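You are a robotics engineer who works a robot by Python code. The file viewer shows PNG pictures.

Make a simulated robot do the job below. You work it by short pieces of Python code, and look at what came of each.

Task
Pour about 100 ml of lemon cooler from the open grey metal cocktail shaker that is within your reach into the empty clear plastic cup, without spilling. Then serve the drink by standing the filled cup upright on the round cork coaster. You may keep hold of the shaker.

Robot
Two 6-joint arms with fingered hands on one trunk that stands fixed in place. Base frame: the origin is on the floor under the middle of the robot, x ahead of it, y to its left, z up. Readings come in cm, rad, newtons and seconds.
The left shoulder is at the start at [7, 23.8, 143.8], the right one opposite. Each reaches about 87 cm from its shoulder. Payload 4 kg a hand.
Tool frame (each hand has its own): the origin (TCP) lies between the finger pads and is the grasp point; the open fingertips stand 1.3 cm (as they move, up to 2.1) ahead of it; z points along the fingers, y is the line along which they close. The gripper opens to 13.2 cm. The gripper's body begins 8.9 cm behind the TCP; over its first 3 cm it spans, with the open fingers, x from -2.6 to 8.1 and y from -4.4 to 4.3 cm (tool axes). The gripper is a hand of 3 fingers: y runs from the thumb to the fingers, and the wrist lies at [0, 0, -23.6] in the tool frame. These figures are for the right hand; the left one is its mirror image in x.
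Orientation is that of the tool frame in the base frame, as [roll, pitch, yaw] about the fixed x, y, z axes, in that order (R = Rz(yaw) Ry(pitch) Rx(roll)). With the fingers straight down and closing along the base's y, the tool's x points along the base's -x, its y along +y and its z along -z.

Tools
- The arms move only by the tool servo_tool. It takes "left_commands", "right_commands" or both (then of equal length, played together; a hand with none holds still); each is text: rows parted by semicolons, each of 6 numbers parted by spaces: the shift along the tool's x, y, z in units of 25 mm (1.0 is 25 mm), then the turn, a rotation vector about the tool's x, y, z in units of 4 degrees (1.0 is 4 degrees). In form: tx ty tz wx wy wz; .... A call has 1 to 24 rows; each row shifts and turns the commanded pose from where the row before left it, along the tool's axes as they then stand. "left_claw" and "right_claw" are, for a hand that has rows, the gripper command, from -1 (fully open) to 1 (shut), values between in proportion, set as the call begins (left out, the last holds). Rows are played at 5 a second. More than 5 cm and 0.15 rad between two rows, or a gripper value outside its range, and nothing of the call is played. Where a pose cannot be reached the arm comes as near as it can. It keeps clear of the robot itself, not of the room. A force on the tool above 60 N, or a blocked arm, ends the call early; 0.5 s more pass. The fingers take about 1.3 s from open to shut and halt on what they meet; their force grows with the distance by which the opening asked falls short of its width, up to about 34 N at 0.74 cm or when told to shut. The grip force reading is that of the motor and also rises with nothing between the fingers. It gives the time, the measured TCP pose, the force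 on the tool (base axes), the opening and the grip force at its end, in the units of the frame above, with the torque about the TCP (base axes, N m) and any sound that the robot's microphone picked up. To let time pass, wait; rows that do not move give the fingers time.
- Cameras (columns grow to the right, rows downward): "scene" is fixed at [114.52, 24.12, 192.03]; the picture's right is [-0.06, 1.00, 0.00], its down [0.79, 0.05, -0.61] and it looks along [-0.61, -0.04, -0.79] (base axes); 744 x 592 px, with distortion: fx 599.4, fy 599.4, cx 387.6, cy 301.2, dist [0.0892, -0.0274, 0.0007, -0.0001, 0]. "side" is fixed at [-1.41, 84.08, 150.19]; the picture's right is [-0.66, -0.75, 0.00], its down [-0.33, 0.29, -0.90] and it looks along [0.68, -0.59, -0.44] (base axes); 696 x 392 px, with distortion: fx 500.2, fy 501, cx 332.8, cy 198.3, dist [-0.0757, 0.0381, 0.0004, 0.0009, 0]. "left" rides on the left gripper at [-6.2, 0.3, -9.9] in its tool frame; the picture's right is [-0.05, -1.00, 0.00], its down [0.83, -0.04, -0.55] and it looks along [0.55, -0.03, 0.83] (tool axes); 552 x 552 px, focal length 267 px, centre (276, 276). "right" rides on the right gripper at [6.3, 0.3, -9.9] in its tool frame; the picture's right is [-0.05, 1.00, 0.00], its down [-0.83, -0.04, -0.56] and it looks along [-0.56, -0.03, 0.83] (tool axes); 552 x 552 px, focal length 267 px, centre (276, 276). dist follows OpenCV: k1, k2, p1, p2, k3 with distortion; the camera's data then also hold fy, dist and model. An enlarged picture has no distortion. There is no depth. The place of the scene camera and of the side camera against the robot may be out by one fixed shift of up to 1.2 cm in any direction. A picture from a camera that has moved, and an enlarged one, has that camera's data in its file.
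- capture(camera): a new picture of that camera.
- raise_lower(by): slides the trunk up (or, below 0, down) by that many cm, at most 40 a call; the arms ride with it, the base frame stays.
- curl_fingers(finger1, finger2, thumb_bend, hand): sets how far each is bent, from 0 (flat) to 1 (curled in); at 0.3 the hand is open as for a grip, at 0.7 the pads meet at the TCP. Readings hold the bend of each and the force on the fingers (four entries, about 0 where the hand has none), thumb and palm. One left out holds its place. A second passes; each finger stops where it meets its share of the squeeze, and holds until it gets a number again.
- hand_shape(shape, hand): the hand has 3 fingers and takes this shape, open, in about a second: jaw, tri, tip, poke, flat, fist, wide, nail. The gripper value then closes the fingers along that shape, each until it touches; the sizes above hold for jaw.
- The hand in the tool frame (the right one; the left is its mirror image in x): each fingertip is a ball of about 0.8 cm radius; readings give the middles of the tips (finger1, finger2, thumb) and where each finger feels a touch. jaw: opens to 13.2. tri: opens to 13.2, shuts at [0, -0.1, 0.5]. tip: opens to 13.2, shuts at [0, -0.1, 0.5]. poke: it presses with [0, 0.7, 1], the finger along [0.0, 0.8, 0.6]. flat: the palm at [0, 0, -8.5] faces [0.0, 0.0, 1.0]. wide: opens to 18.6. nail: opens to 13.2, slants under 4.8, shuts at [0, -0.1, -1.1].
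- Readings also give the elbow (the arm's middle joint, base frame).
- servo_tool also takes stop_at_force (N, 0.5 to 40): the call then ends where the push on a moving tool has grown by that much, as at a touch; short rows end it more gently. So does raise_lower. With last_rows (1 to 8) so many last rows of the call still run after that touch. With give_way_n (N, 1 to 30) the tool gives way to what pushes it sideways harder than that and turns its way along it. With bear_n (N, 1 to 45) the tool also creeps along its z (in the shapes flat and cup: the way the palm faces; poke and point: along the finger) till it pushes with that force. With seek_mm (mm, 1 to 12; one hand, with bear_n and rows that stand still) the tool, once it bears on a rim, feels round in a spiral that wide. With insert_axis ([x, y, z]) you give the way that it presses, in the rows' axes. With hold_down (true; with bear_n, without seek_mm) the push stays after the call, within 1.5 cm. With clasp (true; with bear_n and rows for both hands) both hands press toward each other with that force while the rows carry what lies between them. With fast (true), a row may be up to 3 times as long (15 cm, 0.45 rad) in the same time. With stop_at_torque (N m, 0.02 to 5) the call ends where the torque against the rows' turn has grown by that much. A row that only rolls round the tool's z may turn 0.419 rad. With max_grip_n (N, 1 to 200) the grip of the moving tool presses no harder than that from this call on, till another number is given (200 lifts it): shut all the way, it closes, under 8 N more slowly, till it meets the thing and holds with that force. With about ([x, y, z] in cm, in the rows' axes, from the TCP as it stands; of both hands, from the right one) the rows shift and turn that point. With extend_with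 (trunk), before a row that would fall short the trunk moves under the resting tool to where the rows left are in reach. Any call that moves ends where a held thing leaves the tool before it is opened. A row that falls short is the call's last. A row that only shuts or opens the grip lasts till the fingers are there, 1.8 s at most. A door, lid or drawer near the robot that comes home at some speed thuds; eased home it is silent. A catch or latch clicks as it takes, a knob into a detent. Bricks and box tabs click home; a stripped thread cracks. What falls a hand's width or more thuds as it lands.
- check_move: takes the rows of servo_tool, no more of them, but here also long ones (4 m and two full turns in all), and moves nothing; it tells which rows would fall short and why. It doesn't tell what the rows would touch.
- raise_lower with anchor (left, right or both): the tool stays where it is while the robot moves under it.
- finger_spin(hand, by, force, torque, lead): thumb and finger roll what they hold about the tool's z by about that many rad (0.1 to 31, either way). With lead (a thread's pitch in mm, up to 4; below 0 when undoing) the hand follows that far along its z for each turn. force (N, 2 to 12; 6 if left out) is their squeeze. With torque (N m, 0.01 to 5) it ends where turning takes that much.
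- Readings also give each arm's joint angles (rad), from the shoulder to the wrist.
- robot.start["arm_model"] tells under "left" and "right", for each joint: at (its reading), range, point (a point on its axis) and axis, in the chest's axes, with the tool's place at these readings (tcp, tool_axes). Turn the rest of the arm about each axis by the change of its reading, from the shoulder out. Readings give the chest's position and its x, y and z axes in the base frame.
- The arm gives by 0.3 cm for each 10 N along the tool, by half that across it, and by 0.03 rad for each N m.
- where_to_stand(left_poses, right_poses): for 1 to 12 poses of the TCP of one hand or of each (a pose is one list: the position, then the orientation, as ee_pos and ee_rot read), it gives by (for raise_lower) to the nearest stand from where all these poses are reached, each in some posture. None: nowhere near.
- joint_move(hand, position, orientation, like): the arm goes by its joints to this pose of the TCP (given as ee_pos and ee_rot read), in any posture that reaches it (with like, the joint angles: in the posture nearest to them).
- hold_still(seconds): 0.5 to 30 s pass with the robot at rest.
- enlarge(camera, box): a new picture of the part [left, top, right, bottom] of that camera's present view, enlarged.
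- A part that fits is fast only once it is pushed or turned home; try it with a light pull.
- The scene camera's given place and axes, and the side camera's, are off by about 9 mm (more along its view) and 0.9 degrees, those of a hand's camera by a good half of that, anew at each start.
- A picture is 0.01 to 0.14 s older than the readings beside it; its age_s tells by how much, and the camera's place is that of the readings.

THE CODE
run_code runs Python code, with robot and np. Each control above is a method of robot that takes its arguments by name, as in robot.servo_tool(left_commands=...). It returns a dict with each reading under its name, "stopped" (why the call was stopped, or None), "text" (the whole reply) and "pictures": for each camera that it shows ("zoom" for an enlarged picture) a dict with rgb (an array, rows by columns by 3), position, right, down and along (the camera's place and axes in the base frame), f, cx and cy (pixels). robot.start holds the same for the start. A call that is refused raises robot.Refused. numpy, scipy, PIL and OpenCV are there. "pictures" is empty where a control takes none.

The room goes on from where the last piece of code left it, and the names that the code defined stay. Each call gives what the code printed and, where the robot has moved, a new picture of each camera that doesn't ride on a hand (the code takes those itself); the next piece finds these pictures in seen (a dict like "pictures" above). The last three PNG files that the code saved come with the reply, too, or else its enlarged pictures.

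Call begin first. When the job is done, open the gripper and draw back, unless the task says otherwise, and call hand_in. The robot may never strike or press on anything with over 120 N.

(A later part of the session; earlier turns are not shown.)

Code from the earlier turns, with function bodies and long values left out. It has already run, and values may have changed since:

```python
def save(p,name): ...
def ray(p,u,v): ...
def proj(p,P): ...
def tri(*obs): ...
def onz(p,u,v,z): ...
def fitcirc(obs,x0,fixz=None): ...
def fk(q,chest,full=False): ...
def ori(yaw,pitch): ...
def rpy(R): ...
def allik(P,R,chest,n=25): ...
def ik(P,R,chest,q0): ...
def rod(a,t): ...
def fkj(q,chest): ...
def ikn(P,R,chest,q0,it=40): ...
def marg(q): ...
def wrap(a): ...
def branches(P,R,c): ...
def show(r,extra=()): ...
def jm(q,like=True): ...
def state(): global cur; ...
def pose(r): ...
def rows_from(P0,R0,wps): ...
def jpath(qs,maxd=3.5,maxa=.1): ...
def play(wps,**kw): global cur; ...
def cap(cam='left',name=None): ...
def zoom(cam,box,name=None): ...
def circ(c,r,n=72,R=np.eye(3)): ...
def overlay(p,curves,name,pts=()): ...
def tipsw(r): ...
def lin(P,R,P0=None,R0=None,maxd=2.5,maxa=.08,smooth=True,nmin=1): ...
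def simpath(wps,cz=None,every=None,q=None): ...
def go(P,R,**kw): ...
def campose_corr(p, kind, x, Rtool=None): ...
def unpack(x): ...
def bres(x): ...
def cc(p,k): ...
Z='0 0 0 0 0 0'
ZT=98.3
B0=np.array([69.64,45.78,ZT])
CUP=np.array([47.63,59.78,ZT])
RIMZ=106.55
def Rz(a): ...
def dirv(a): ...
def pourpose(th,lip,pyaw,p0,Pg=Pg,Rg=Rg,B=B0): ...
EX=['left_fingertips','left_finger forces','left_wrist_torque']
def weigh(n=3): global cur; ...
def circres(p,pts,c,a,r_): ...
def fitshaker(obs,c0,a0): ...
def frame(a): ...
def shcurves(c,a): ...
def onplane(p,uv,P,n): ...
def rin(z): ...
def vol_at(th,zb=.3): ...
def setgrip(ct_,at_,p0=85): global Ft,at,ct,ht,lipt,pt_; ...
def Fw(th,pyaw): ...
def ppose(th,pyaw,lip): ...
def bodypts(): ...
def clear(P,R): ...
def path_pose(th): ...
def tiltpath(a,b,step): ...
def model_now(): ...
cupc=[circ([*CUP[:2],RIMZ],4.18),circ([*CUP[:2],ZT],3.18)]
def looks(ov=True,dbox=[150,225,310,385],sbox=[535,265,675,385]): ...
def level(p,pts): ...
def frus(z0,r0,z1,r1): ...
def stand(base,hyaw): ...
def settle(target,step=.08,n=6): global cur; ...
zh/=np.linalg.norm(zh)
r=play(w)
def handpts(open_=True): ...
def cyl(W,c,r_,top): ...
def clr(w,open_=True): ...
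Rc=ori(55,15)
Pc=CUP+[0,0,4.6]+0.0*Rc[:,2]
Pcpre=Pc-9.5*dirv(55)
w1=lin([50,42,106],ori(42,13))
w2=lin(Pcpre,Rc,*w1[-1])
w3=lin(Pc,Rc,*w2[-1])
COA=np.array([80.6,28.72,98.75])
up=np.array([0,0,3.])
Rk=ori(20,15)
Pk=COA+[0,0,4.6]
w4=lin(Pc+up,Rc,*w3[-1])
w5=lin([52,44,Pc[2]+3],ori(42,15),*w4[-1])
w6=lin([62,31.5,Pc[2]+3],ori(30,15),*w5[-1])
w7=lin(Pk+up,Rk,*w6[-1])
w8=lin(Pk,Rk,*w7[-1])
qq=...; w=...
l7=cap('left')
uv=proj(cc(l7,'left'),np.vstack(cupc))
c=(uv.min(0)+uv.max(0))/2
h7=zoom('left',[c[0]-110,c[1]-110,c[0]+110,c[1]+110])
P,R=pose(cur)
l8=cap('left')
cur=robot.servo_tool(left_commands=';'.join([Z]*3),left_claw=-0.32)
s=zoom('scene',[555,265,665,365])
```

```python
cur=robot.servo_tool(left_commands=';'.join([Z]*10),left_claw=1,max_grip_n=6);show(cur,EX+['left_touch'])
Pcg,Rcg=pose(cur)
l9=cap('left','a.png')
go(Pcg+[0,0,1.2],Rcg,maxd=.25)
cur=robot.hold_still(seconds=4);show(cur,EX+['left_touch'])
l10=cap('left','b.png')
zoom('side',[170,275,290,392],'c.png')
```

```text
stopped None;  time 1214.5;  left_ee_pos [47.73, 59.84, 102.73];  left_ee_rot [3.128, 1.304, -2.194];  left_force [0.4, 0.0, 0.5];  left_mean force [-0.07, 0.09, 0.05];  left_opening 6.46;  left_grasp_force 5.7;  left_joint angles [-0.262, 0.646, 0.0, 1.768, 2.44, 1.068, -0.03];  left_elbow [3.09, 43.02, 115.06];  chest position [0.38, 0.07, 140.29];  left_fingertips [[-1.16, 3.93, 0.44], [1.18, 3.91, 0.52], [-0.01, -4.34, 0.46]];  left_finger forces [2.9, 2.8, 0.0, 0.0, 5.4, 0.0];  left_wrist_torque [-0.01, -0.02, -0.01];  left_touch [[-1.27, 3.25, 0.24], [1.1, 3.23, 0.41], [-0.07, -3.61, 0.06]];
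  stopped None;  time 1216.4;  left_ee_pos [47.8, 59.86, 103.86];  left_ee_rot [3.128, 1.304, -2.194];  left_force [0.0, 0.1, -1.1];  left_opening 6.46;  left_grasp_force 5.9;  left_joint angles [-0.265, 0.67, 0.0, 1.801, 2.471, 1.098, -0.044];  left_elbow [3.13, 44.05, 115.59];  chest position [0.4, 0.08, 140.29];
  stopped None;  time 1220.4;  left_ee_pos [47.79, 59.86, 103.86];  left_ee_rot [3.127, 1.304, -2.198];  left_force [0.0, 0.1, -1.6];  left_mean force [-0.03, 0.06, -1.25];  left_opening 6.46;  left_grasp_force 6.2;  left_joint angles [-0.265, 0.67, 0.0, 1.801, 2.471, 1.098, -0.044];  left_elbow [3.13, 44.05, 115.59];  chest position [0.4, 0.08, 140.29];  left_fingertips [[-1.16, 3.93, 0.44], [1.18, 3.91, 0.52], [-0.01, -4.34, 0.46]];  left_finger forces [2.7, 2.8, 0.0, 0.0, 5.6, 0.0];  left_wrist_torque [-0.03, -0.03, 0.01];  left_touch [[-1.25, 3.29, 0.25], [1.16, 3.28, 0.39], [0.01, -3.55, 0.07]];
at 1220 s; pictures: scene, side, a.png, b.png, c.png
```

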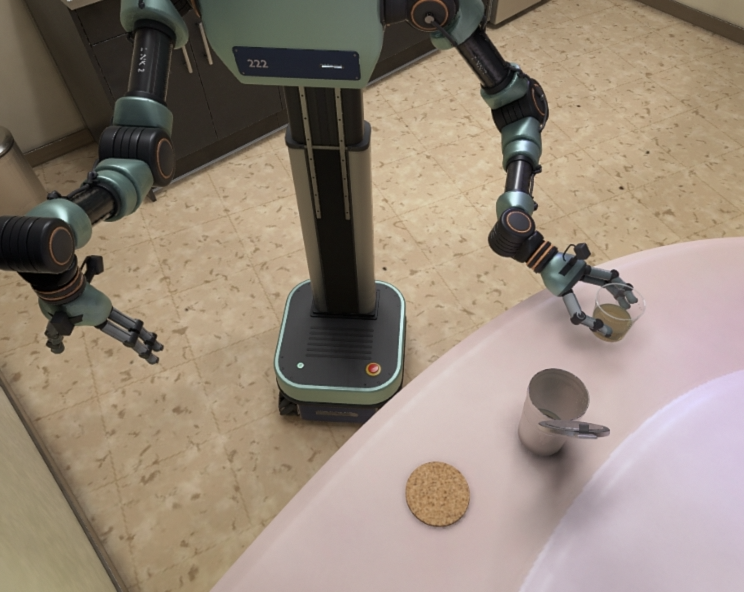

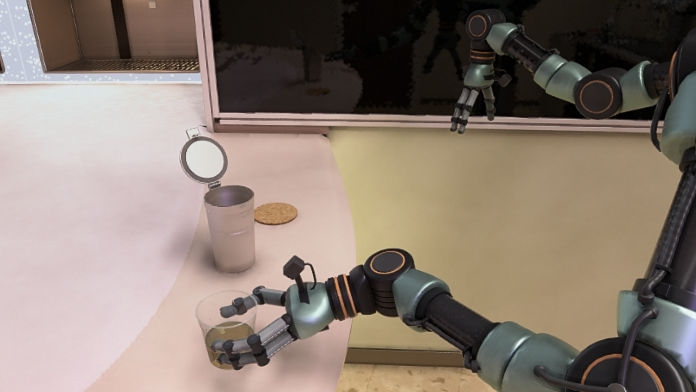

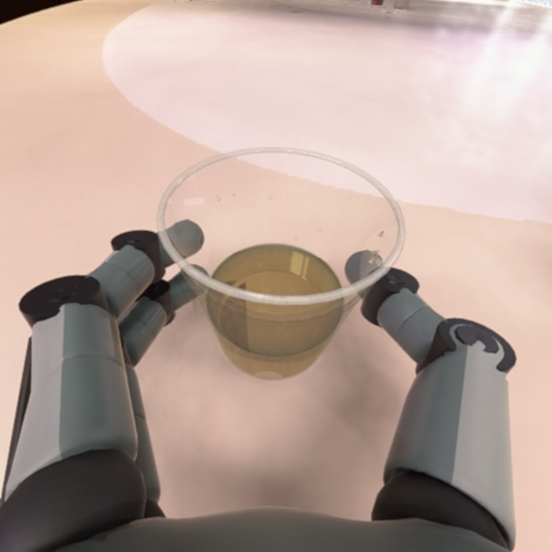

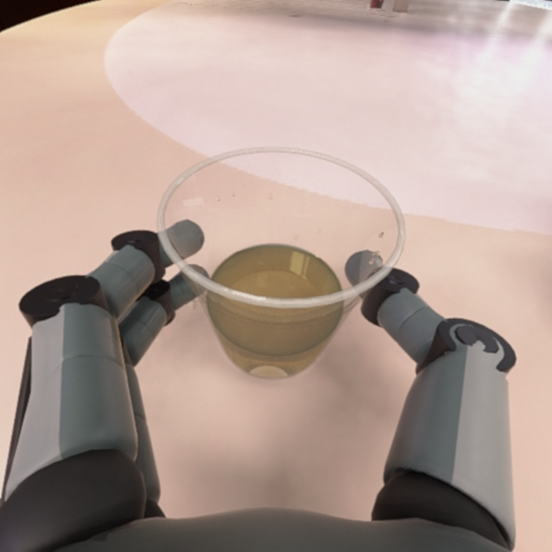

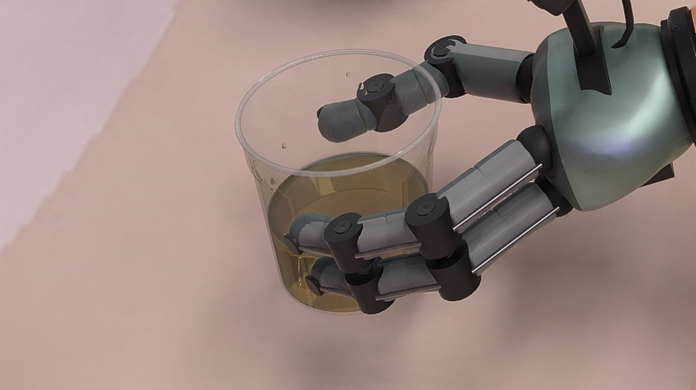

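```python
cupt=Rcg.T@(CUP-0.22*Rcg[:,1]-Pcg)   # cup's base centre in the tool frame
def cup_pose(base,yaw):
    R=Rz(yaw-55)@Rcg;return np.array(base)-R@cupt,R
for base,yaw,md in [(CUP+[0,0,2.8],55,.5),([52,44,ZT+2.8],42,1.1),([62,31.5,ZT+2.8],30,1.1)]:
    go(*cup_pose(base,yaw),maxd=md,maxa=.03)
    assert cur['stopped'] is None and abs(cur['left_opening']-6.46)<.4
l11=cap('left');coc=[circ(COA,5.02)];overlay(cc(l11,'left'),coc,'a.png')
go(*cup_pose(COA+[0,0,2.0],20),maxd=1.1,maxa=.03)
l12=cap('left');overlay(cc(l12,'left'),coc,'b.png')
P,R=pose(cur);b_=P+R@cupt;print('cup base',b_)
s=zoom('scene',[380,425,500,540]);overlay(cc(s,'scene'),coc+[circ(b_,3.18),circ(b_+[0,0,8.25],4.18)],'c.png')
```

```text
stopped None;  time 1222.1;  left_ee_pos [47.47, 59.88, 105.67];  left_ee_rot [3.127, 1.304, -2.198];  left_force [0.7, -0.5, -1.5];  left_opening 6.46;  left_grasp_force 6.3;  left_joint angles [-0.29, 0.731, 0.0, 1.857, 2.525, 1.145, -0.042];  left_elbow [3.15, 45.52, 116.75];  chest position [0.4, 0.09, 140.29];
  stopped None;  time 1227.1;  left_ee_pos [52.13, 44.16, 105.43];  left_ee_rot [3.131, 1.308, -2.412];  left_force [0.5, -0.4, -0.7];  left_opening 6.46;  left_grasp_force 6.5;  left_joint angles [-0.208, 0.222, 0.0, 1.967, 2.271, 0.93, -0.445];  left_elbow [3.6, 30.73, 108.87];  chest position [0.41, 0.02, 140.29];
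  stopped None;  time 1231.6;  left_ee_pos [62.07, 31.8, 105.7];  left_ee_rot [3.128, 1.303, -2.626];  left_force [0.1, -0.1, -0.6];  left_opening 6.45;  left_grasp_force 5.9;  left_joint angles [0.012, -0.12, 0.0, 1.763, 2.189, 0.684, -0.728];  left_elbow [10.3, 19.93, 108.77];  chest position [0.4, 0.05, 140.4];
  stopped None;  time 1238.2;  left_ee_pos [80.73, 28.98, 105.28];  left_ee_rot [3.108, 1.302, -2.836];  left_force [-0.2, 0.2, -1.0];  left_opening 6.45;  left_grasp_force 5.9;  left_joint angles [0.593, -0.047, 0.0, 0.955, 2.135, 0.438, -0.557];  left_elbow [27.48, 22.26, 115.69];  chest position [0.65, 0.04, 140.37];
cup base [ 80.67  28.8  100.85]
at 1238 s; pictures: scene, side, a.png, b.png, c.png
```

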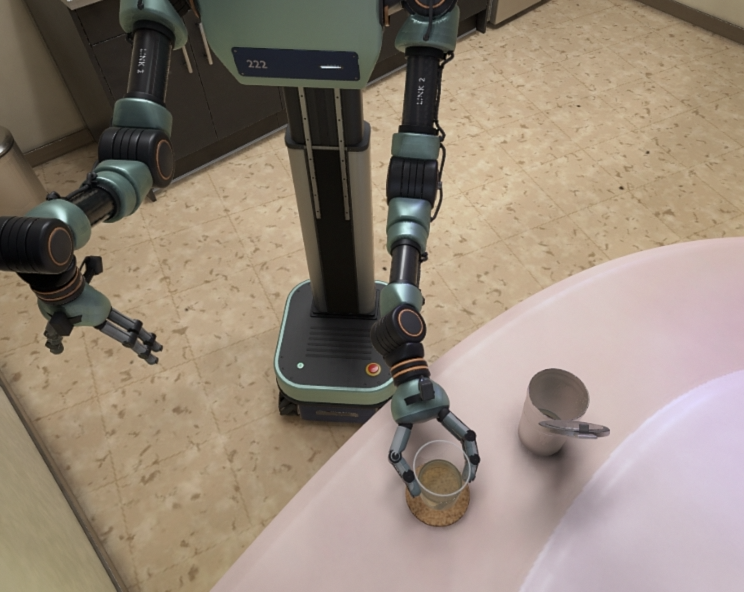

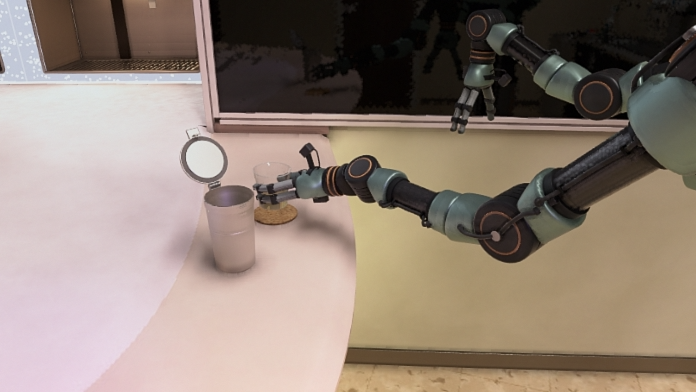

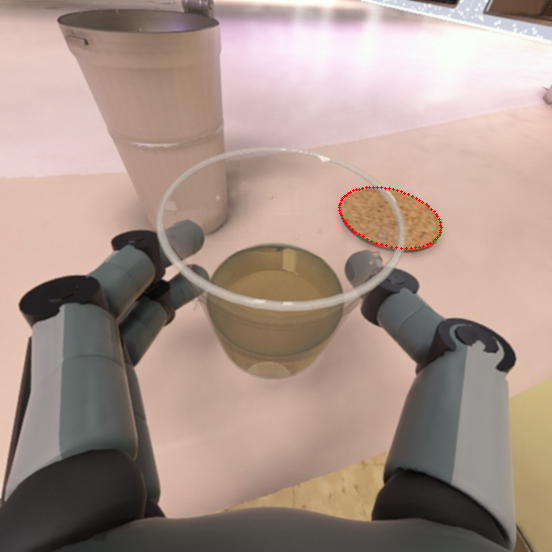

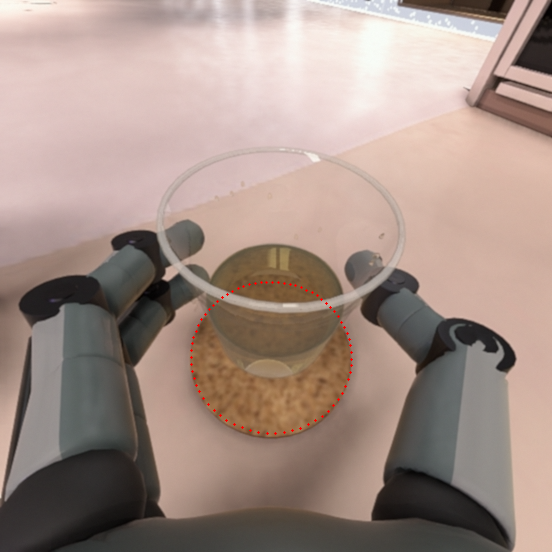

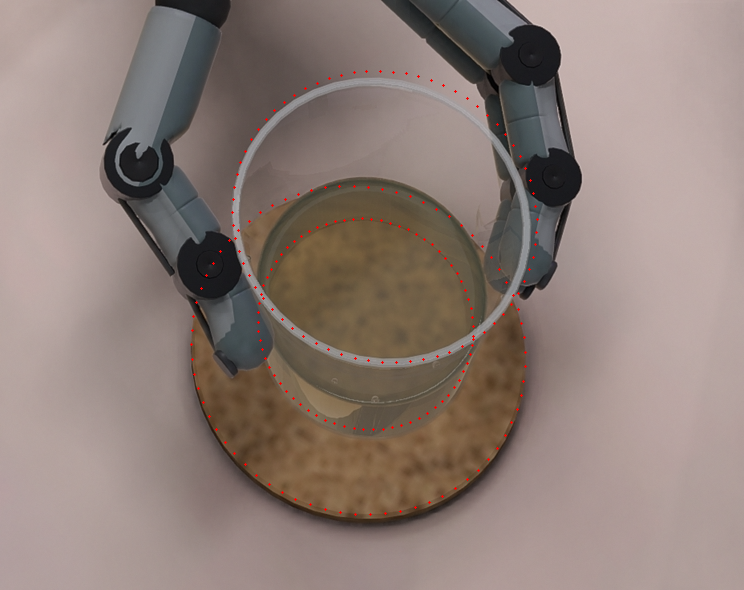

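```python
go(*cup_pose(COA+[-0.1,0,0.6],20),maxd=.3)
cur=robot.hold_still(seconds=3);print(cur['left_mean force'])
settle(-0.4,step=.1,n=12)
P,R=pose(cur);b_=P+R@cupt;print('cup base',b_);show(cur,EX)
cap('left','a.png')
d=zoom('side',[235,150,325,235],'b.png')
```

```text
stopped None;  time 1240.0;  left_ee_pos [80.63, 28.95, 103.66];  left_ee_rot [3.138, 1.308, -2.788];  left_force [-1.0, 0.2, -1.4];  left_opening 6.45;  left_grasp_force 6.2;  left_joint angles [0.606, -0.052, 0.0, 0.881, 1.983, 0.424, -0.387];  left_elbow [27.4, 22.07, 115.77];  chest position [0.66, 0.03, 140.37];
[0.0, 0.26, -1.08]
[80.68, 28.97, 103.72] [-0.15, -0.04, -1.33]
[80.61, 28.91, 103.41] [0.04, -0.1, -1.09]
[80.76, 28.88, 103.43] [0.12, 0.08, -0.45]
[80.65, 28.95, 103.44] [0.24, -0.23, 0.59]
cup base [80.62 28.74 99.01]
  stopped None;  time 1257.2;  left_ee_pos [80.65, 28.95, 103.44];  left_ee_rot [3.138, 1.306, -2.786];  left_force [0.2, 0.5, 0.1];  left_mean force [0.24, -0.23, 0.59];  left_opening 6.42;  left_grasp_force 5.7;  left_joint angles [0.614, -0.051, 0.0, 0.857, 1.953, 0.419, -0.353];  left_elbow [27.85, 22.13, 115.83];  chest position [0.63, 0.01, 140.37];  left_fingertips [[-1.16, 3.93, 0.44], [1.18, 3.91, 0.52], [-0.01, -4.34, 0.46]];  left_finger forces [2.5, 2.7, 0.0, 0.0, 5.7, 0.0];  left_wrist_torque [0.0, 0.0, 0.02];
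at 1257 s; pictures: scene, side, a.png, b.png
```

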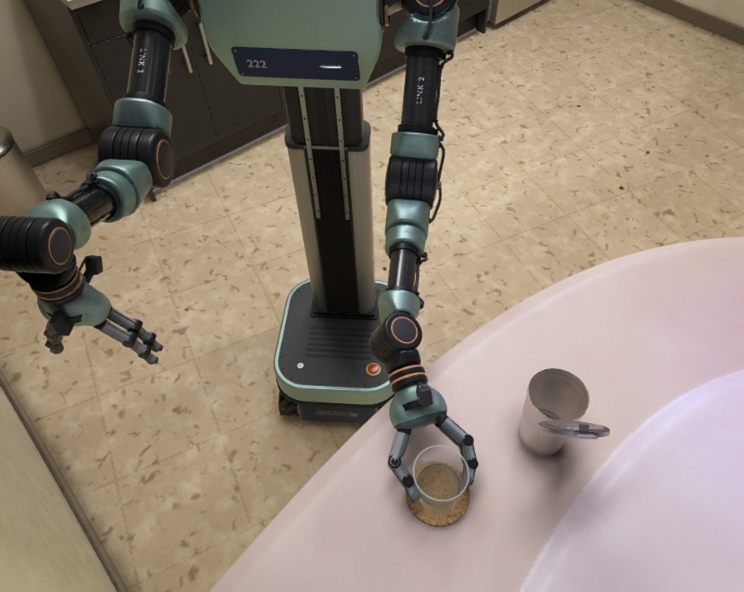

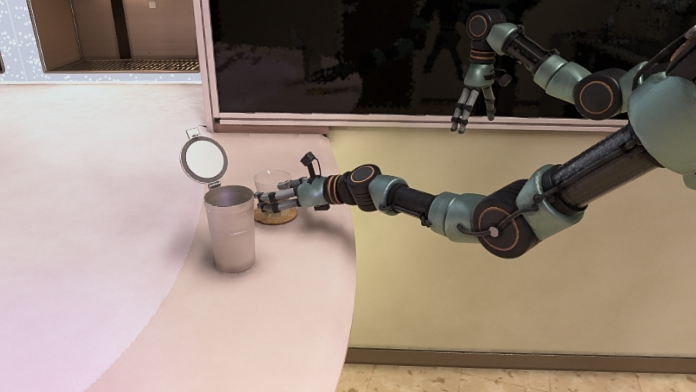

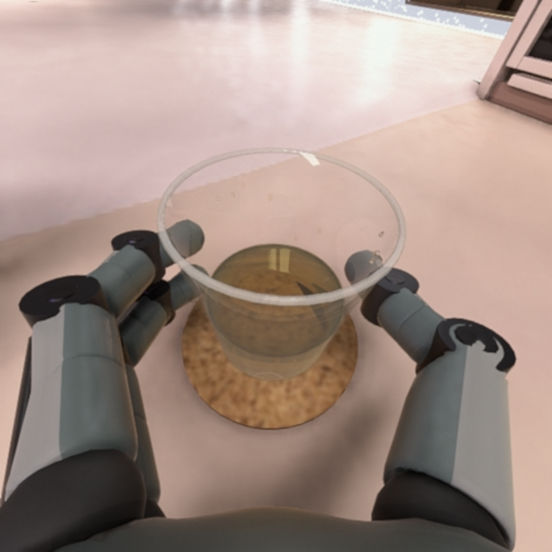

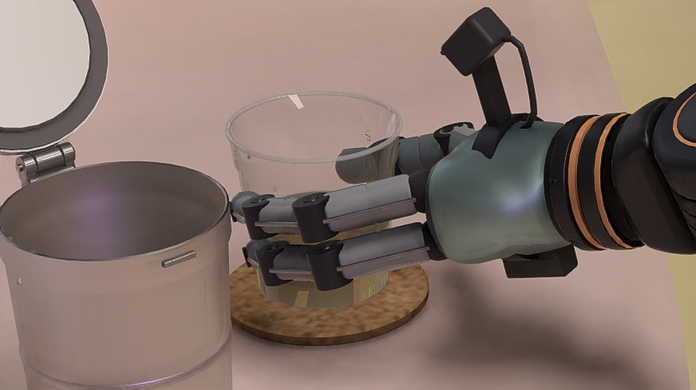

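```python
for cl in [-0.2,-0.6,-1]:
    cur=robot.servo_tool(left_commands=';'.join([Z]*3),left_claw=cl)
show(cur,['left_finger forces'])
P,R=pose(cur)
wa=lin(P-12*dirv(20)+[0,0,1.5],R,maxd=1.0);wb=lin([58,24,112],ori(28,12),*wa[-1],maxd=1.5,maxa=.05)
qq=simpath(wa);simpath(wb,q=qq);clr(wa+wb)
r=play(wa);show(r)
cap('left','a.png')
r=play(wb);show(r)
cur=robot.hold_still(seconds=3)
sF=zoom('scene',[380,425,500,540],'b.png')
dF=zoom('side',[235,160,325,235],'c.png')
```

```text
stopped None;  time 1261.3;  left_ee_pos [80.65, 28.96, 103.44];  left_ee_rot [3.14, 1.307, -2.784];  left_force [0.0, 0.2, -0.6];  left_mean force [0.25, 0.14, 0.08];  left_opening 13.2;  left_grasp_force 0.0;  left_joint angles [0.614, -0.051, 0.0, 0.857, 1.951, 0.417, -0.351];  left_elbow [27.85, 22.13, 115.83];  chest position [0.63, 0.02, 140.37];  left_finger forces [0.0, 0.1, 0.0, 0.0, 0.1, 0.0];
margin 0.22 min|q6| 0.41 err 0.01 maxdq 0.05 elbowz 110.1 [ 0.19 -0.18  1.5   2.2   0.54 -0.78]
margin -0.09 min|q6| 0.53 err 0.00 maxdq 0.05 elbowz 109.8 [-0.13 -0.49  1.98  2.05  0.53 -0.99]
clear cup/shaker/lid/bar [24.88  6.36  7.75  2.23]
  stopped None;  time 1265.0;  left_ee_pos [70.53, 25.25, 104.66];  left_ee_rot [3.14, 1.307, -2.784];  left_force [0.3, 0.4, 0.4];  left_opening 13.2;  left_grasp_force 0.1;  left_joint angles [0.23, -0.169, 0.0, 1.459, 2.199, 0.534, -0.766];  left_elbow [17.11, 18.42, 110.19];  chest position [0.48, 0.01, 140.27];
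  stopped None;  time 1265.7;  left_ee_pos [70.41, 25.31, 104.79];  left_ee_rot [3.137, 1.306, -2.785];  left_force [-0.2, -0.6, 0.7];  left_opening 13.2;  left_grasp_force 0.0;  left_joint angles [0.227, -0.169, 0.0, 1.461, 2.199, 0.534, -0.766];  left_elbow [16.89, 18.49, 110.03];  chest position [0.48, 0.01, 140.27];
at 1269 s; pictures: scene, side, a.png, b.png, c.png
```

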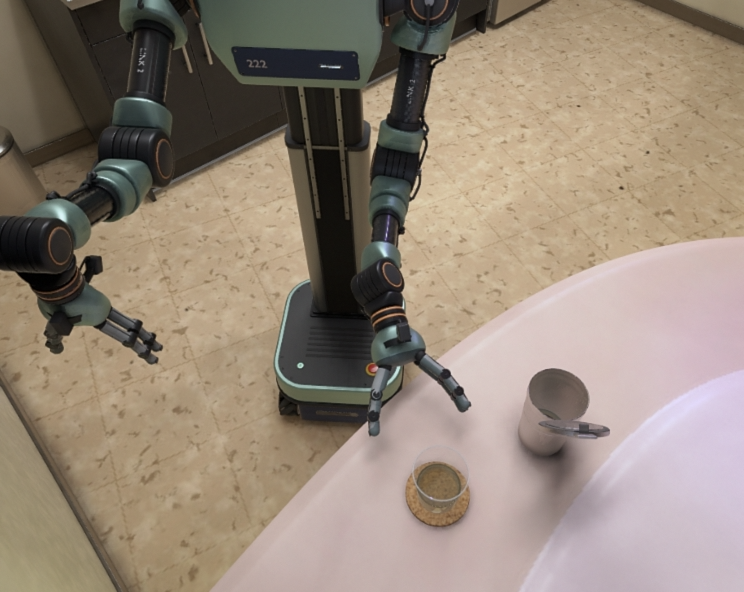

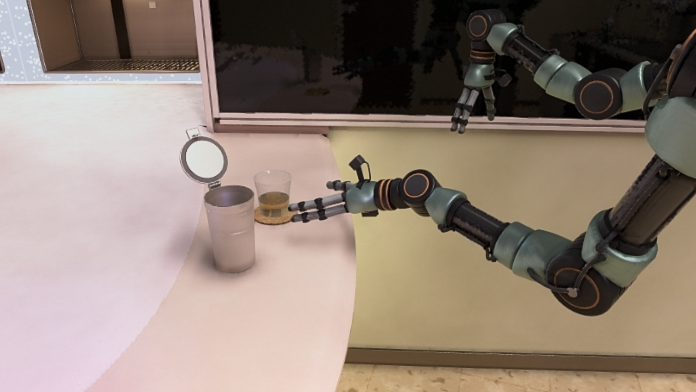

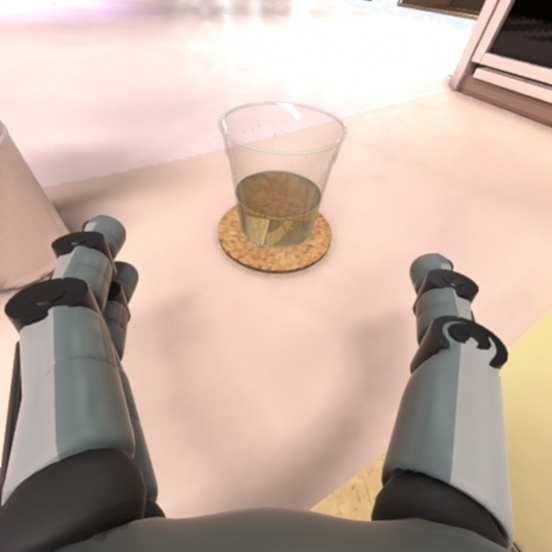

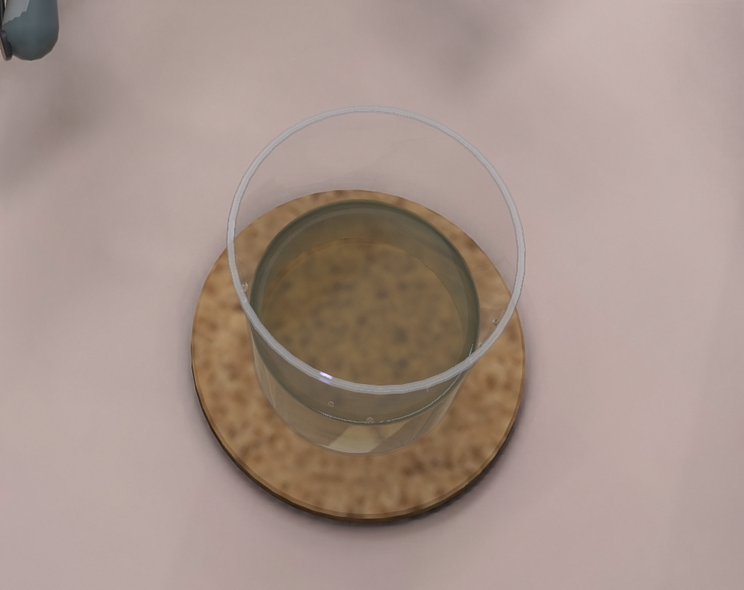

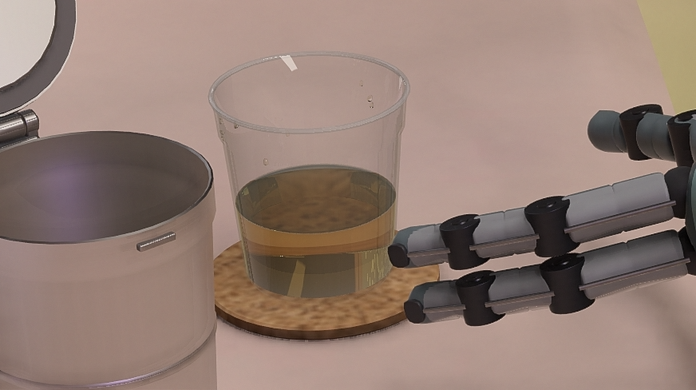

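```python
print([l for l in r['text'].split('\n') if 'reach' in l])
wa=lin([66,28,113],ori(24,10),maxd=1.2,maxa=.05);wb=lin([58,31,122],ori(35,5),*wa[-1],maxd=1.5,maxa=.05)
qq=simpath(wa);simpath(wb,q=qq);clr(wa+wb)
P0,R0=pose(cur);t=robot.check_move(left_commands=rows_from(P0,R0,(wa+wb)[1::2]))['text'];print(t)
if 'every row' in t:
    r=play(wa);show(r);r=play(wb);show(r)
cur=robot.hold_still(seconds=2)
zoom('scene',[490,260,690,460],'a.png');zoom('side',[140,255,340,392],'b.png');zoom('side',[170,120,330,285],'c.png')
```

```text
["left hand out of reach, approached as far as the arm can: row 1 (row 1: the arm would meet the robot's body; short by 1.4 cm and 0.0 rad)"]
margin 0.22 min|q6| 0.53 err 0.01 maxdq 0.04 elbowz 109.5 [ 0.12 -0.18  1.79  2.29  0.63 -0.94]
margin 0.05 min|q6| 0.64 err 0.01 maxdq 0.04 elbowz 109.4 [ 0.01 -0.35  2.13  2.11  0.73 -1.05]
clear cup/shaker/lid/bar [22.27  6.48 10.2   3.72]
left hand would fall short: row 2, 3, 8, 9, 10, 11, 12, 13 (row 2: the arm would meet the robot's body; short by 1.5 cm and 0.017 rad; the last pose is in reach with the trunk moved by -35.0 cm; with extend_with the robot looks for a place from which the rows are in reach)
left fingertips at the last pose, as now bent (base frame): [[54.3, 37.5, 123.0], [54.1, 37.4, 120.6], [62.7, 25.2, 121.8]]
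at 1271 s; pictures: scene, side, a.png, b.png, c.png
```

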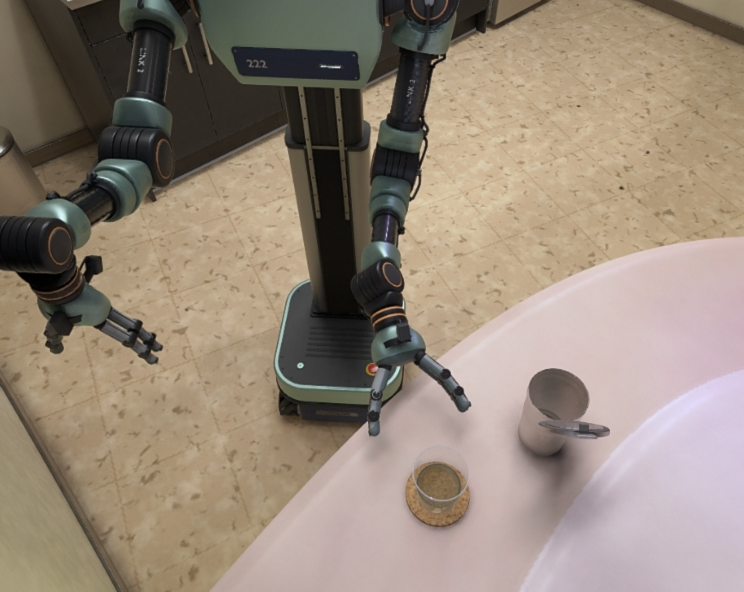

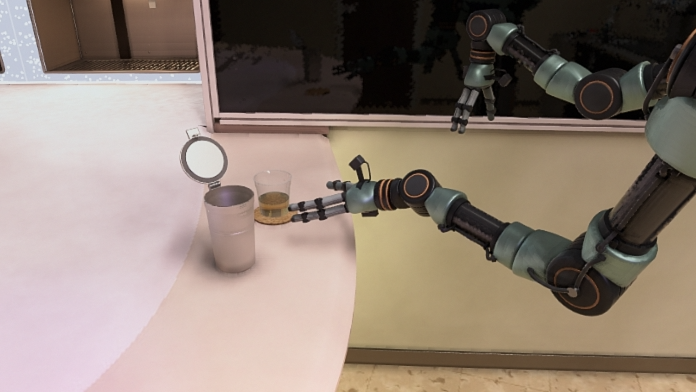

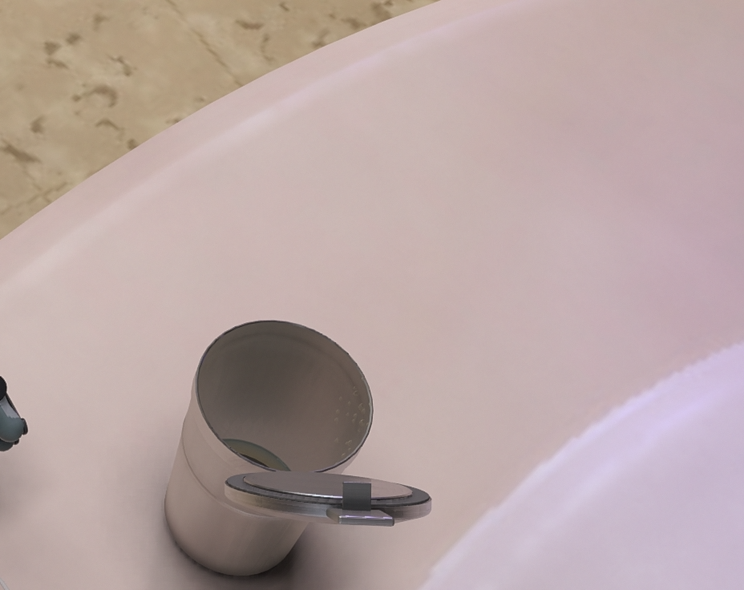

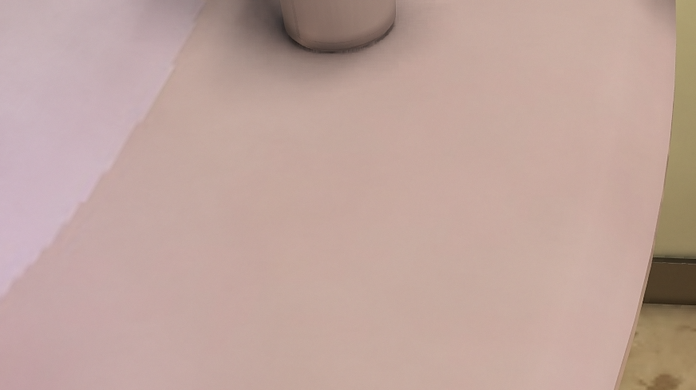

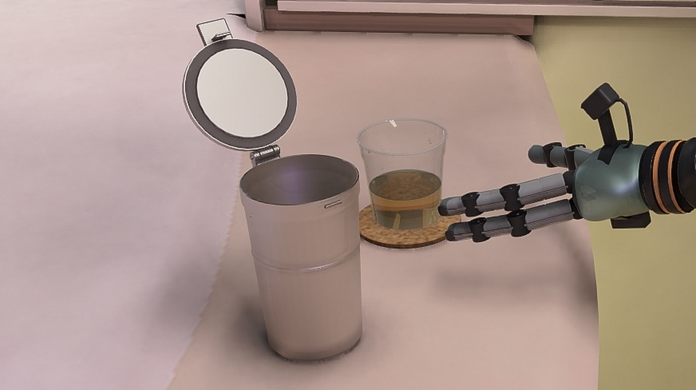

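```python
wa=lin([64,30.5,107],ori(23,14),maxd=1.2,maxa=.05);wb=lin([56,38,117],ori(36,10),*wa[-1],maxd=1.5,maxa=.05)
qq=simpath(wa);simpath(wb,q=qq);clr(wa+wb)
P0,R0=pose(cur);t=robot.check_move(left_commands=rows_from(P0,R0,(wa+wb)[1::2]))['text'];print(t)
if 'every row' in t:
    r=play(wa);show(r);r=play(wb);show(r)
cur=robot.hold_still(seconds=3);show(cur)
zoom('scene',[380,340,640,545],'a.png')
```

```text
margin 0.24 min|q6| 0.53 err 0.01 maxdq 0.04 elbowz 108.6 [ 0.04 -0.07  1.75  2.37  0.61 -0.87]
margin 0.33 min|q6| 0.61 err 0.01 maxdq 0.04 elbowz 108.2 [-0.06  0.04  2.14  2.35  0.93 -0.85]
clear cup/shaker/lid/bar [13.65  5.35 11.47  3.63]
every row is in reach
left fingertips at the last pose, as now bent (base frame): [[52.3, 44.5, 118.0], [51.9, 44.3, 115.6], [60.7, 32.3, 116.8]]
  stopped None;  time 1273.9;  left_ee_pos [64.08, 30.5, 106.9];  left_ee_rot [-3.132, 1.324, -2.731];  left_force [-0.1, -0.1, -0.1];  left_opening 13.2;  left_grasp_force 0.1;  left_joint angles [0.042, -0.077, 0.0, 1.763, 2.374, 0.613, -0.876];  left_elbow [11.42, 21.39, 108.3];  chest position [0.44, 0.03, 140.27];
  stopped None;  time 1277.2;  left_ee_pos [55.92, 37.99, 117.0];  left_ee_rot [3.136, 1.398, -2.52];  left_force [0.7, -0.9, 0.0];  left_opening 13.2;  left_grasp_force 0.0;  left_joint angles [-0.066, 0.038, 0.0, 2.155, 2.347, 0.93, -0.855];  left_elbow [8.08, 24.94, 108.16];  chest position [0.33, -0.06, 140.3];
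  stopped None;  time 1280.2;  left_ee_pos [55.95, 38.0, 116.98];  left_ee_rot [3.135, 1.398, -2.52];  left_force [0.1, 0.2, 0.0];  left_mean force [-0.06, 0.12, -0.05];  left_opening 13.2;  left_grasp_force 0.0;  left_joint angles [-0.065, 0.037, 0.0, 2.155, 2.346, 0.929, -0.855];  left_elbow [8.08, 24.94, 108.16];  chest position [0.34, -0.05, 140.3];
at 1280 s; pictures: scene, side, a.png
```

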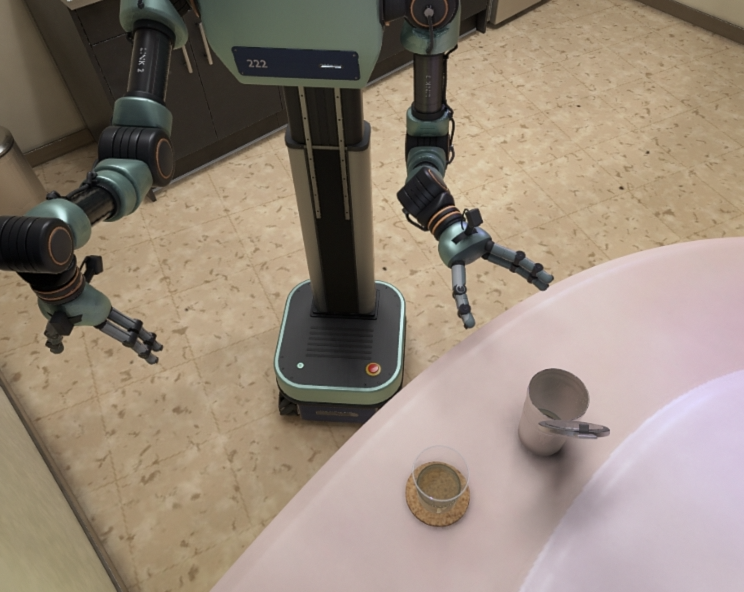

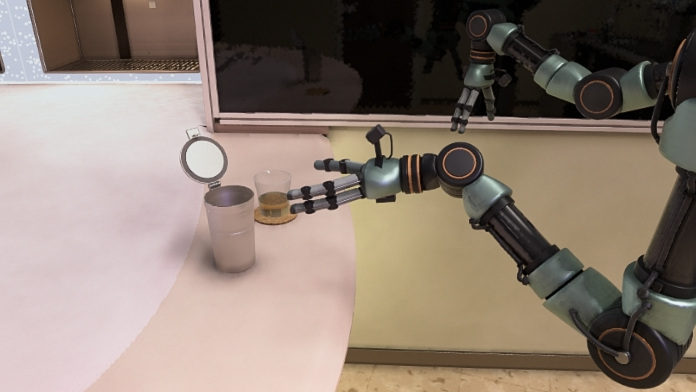

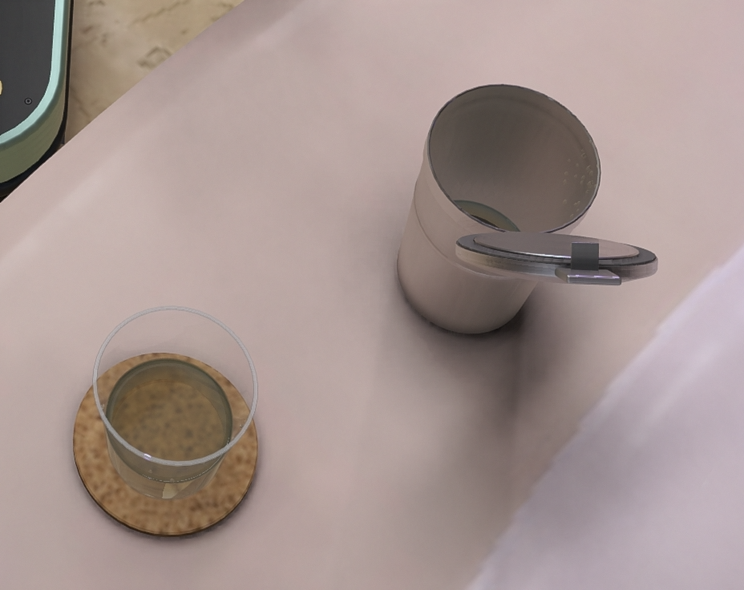

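Request:
hand_in()

```text
Handed in.
```

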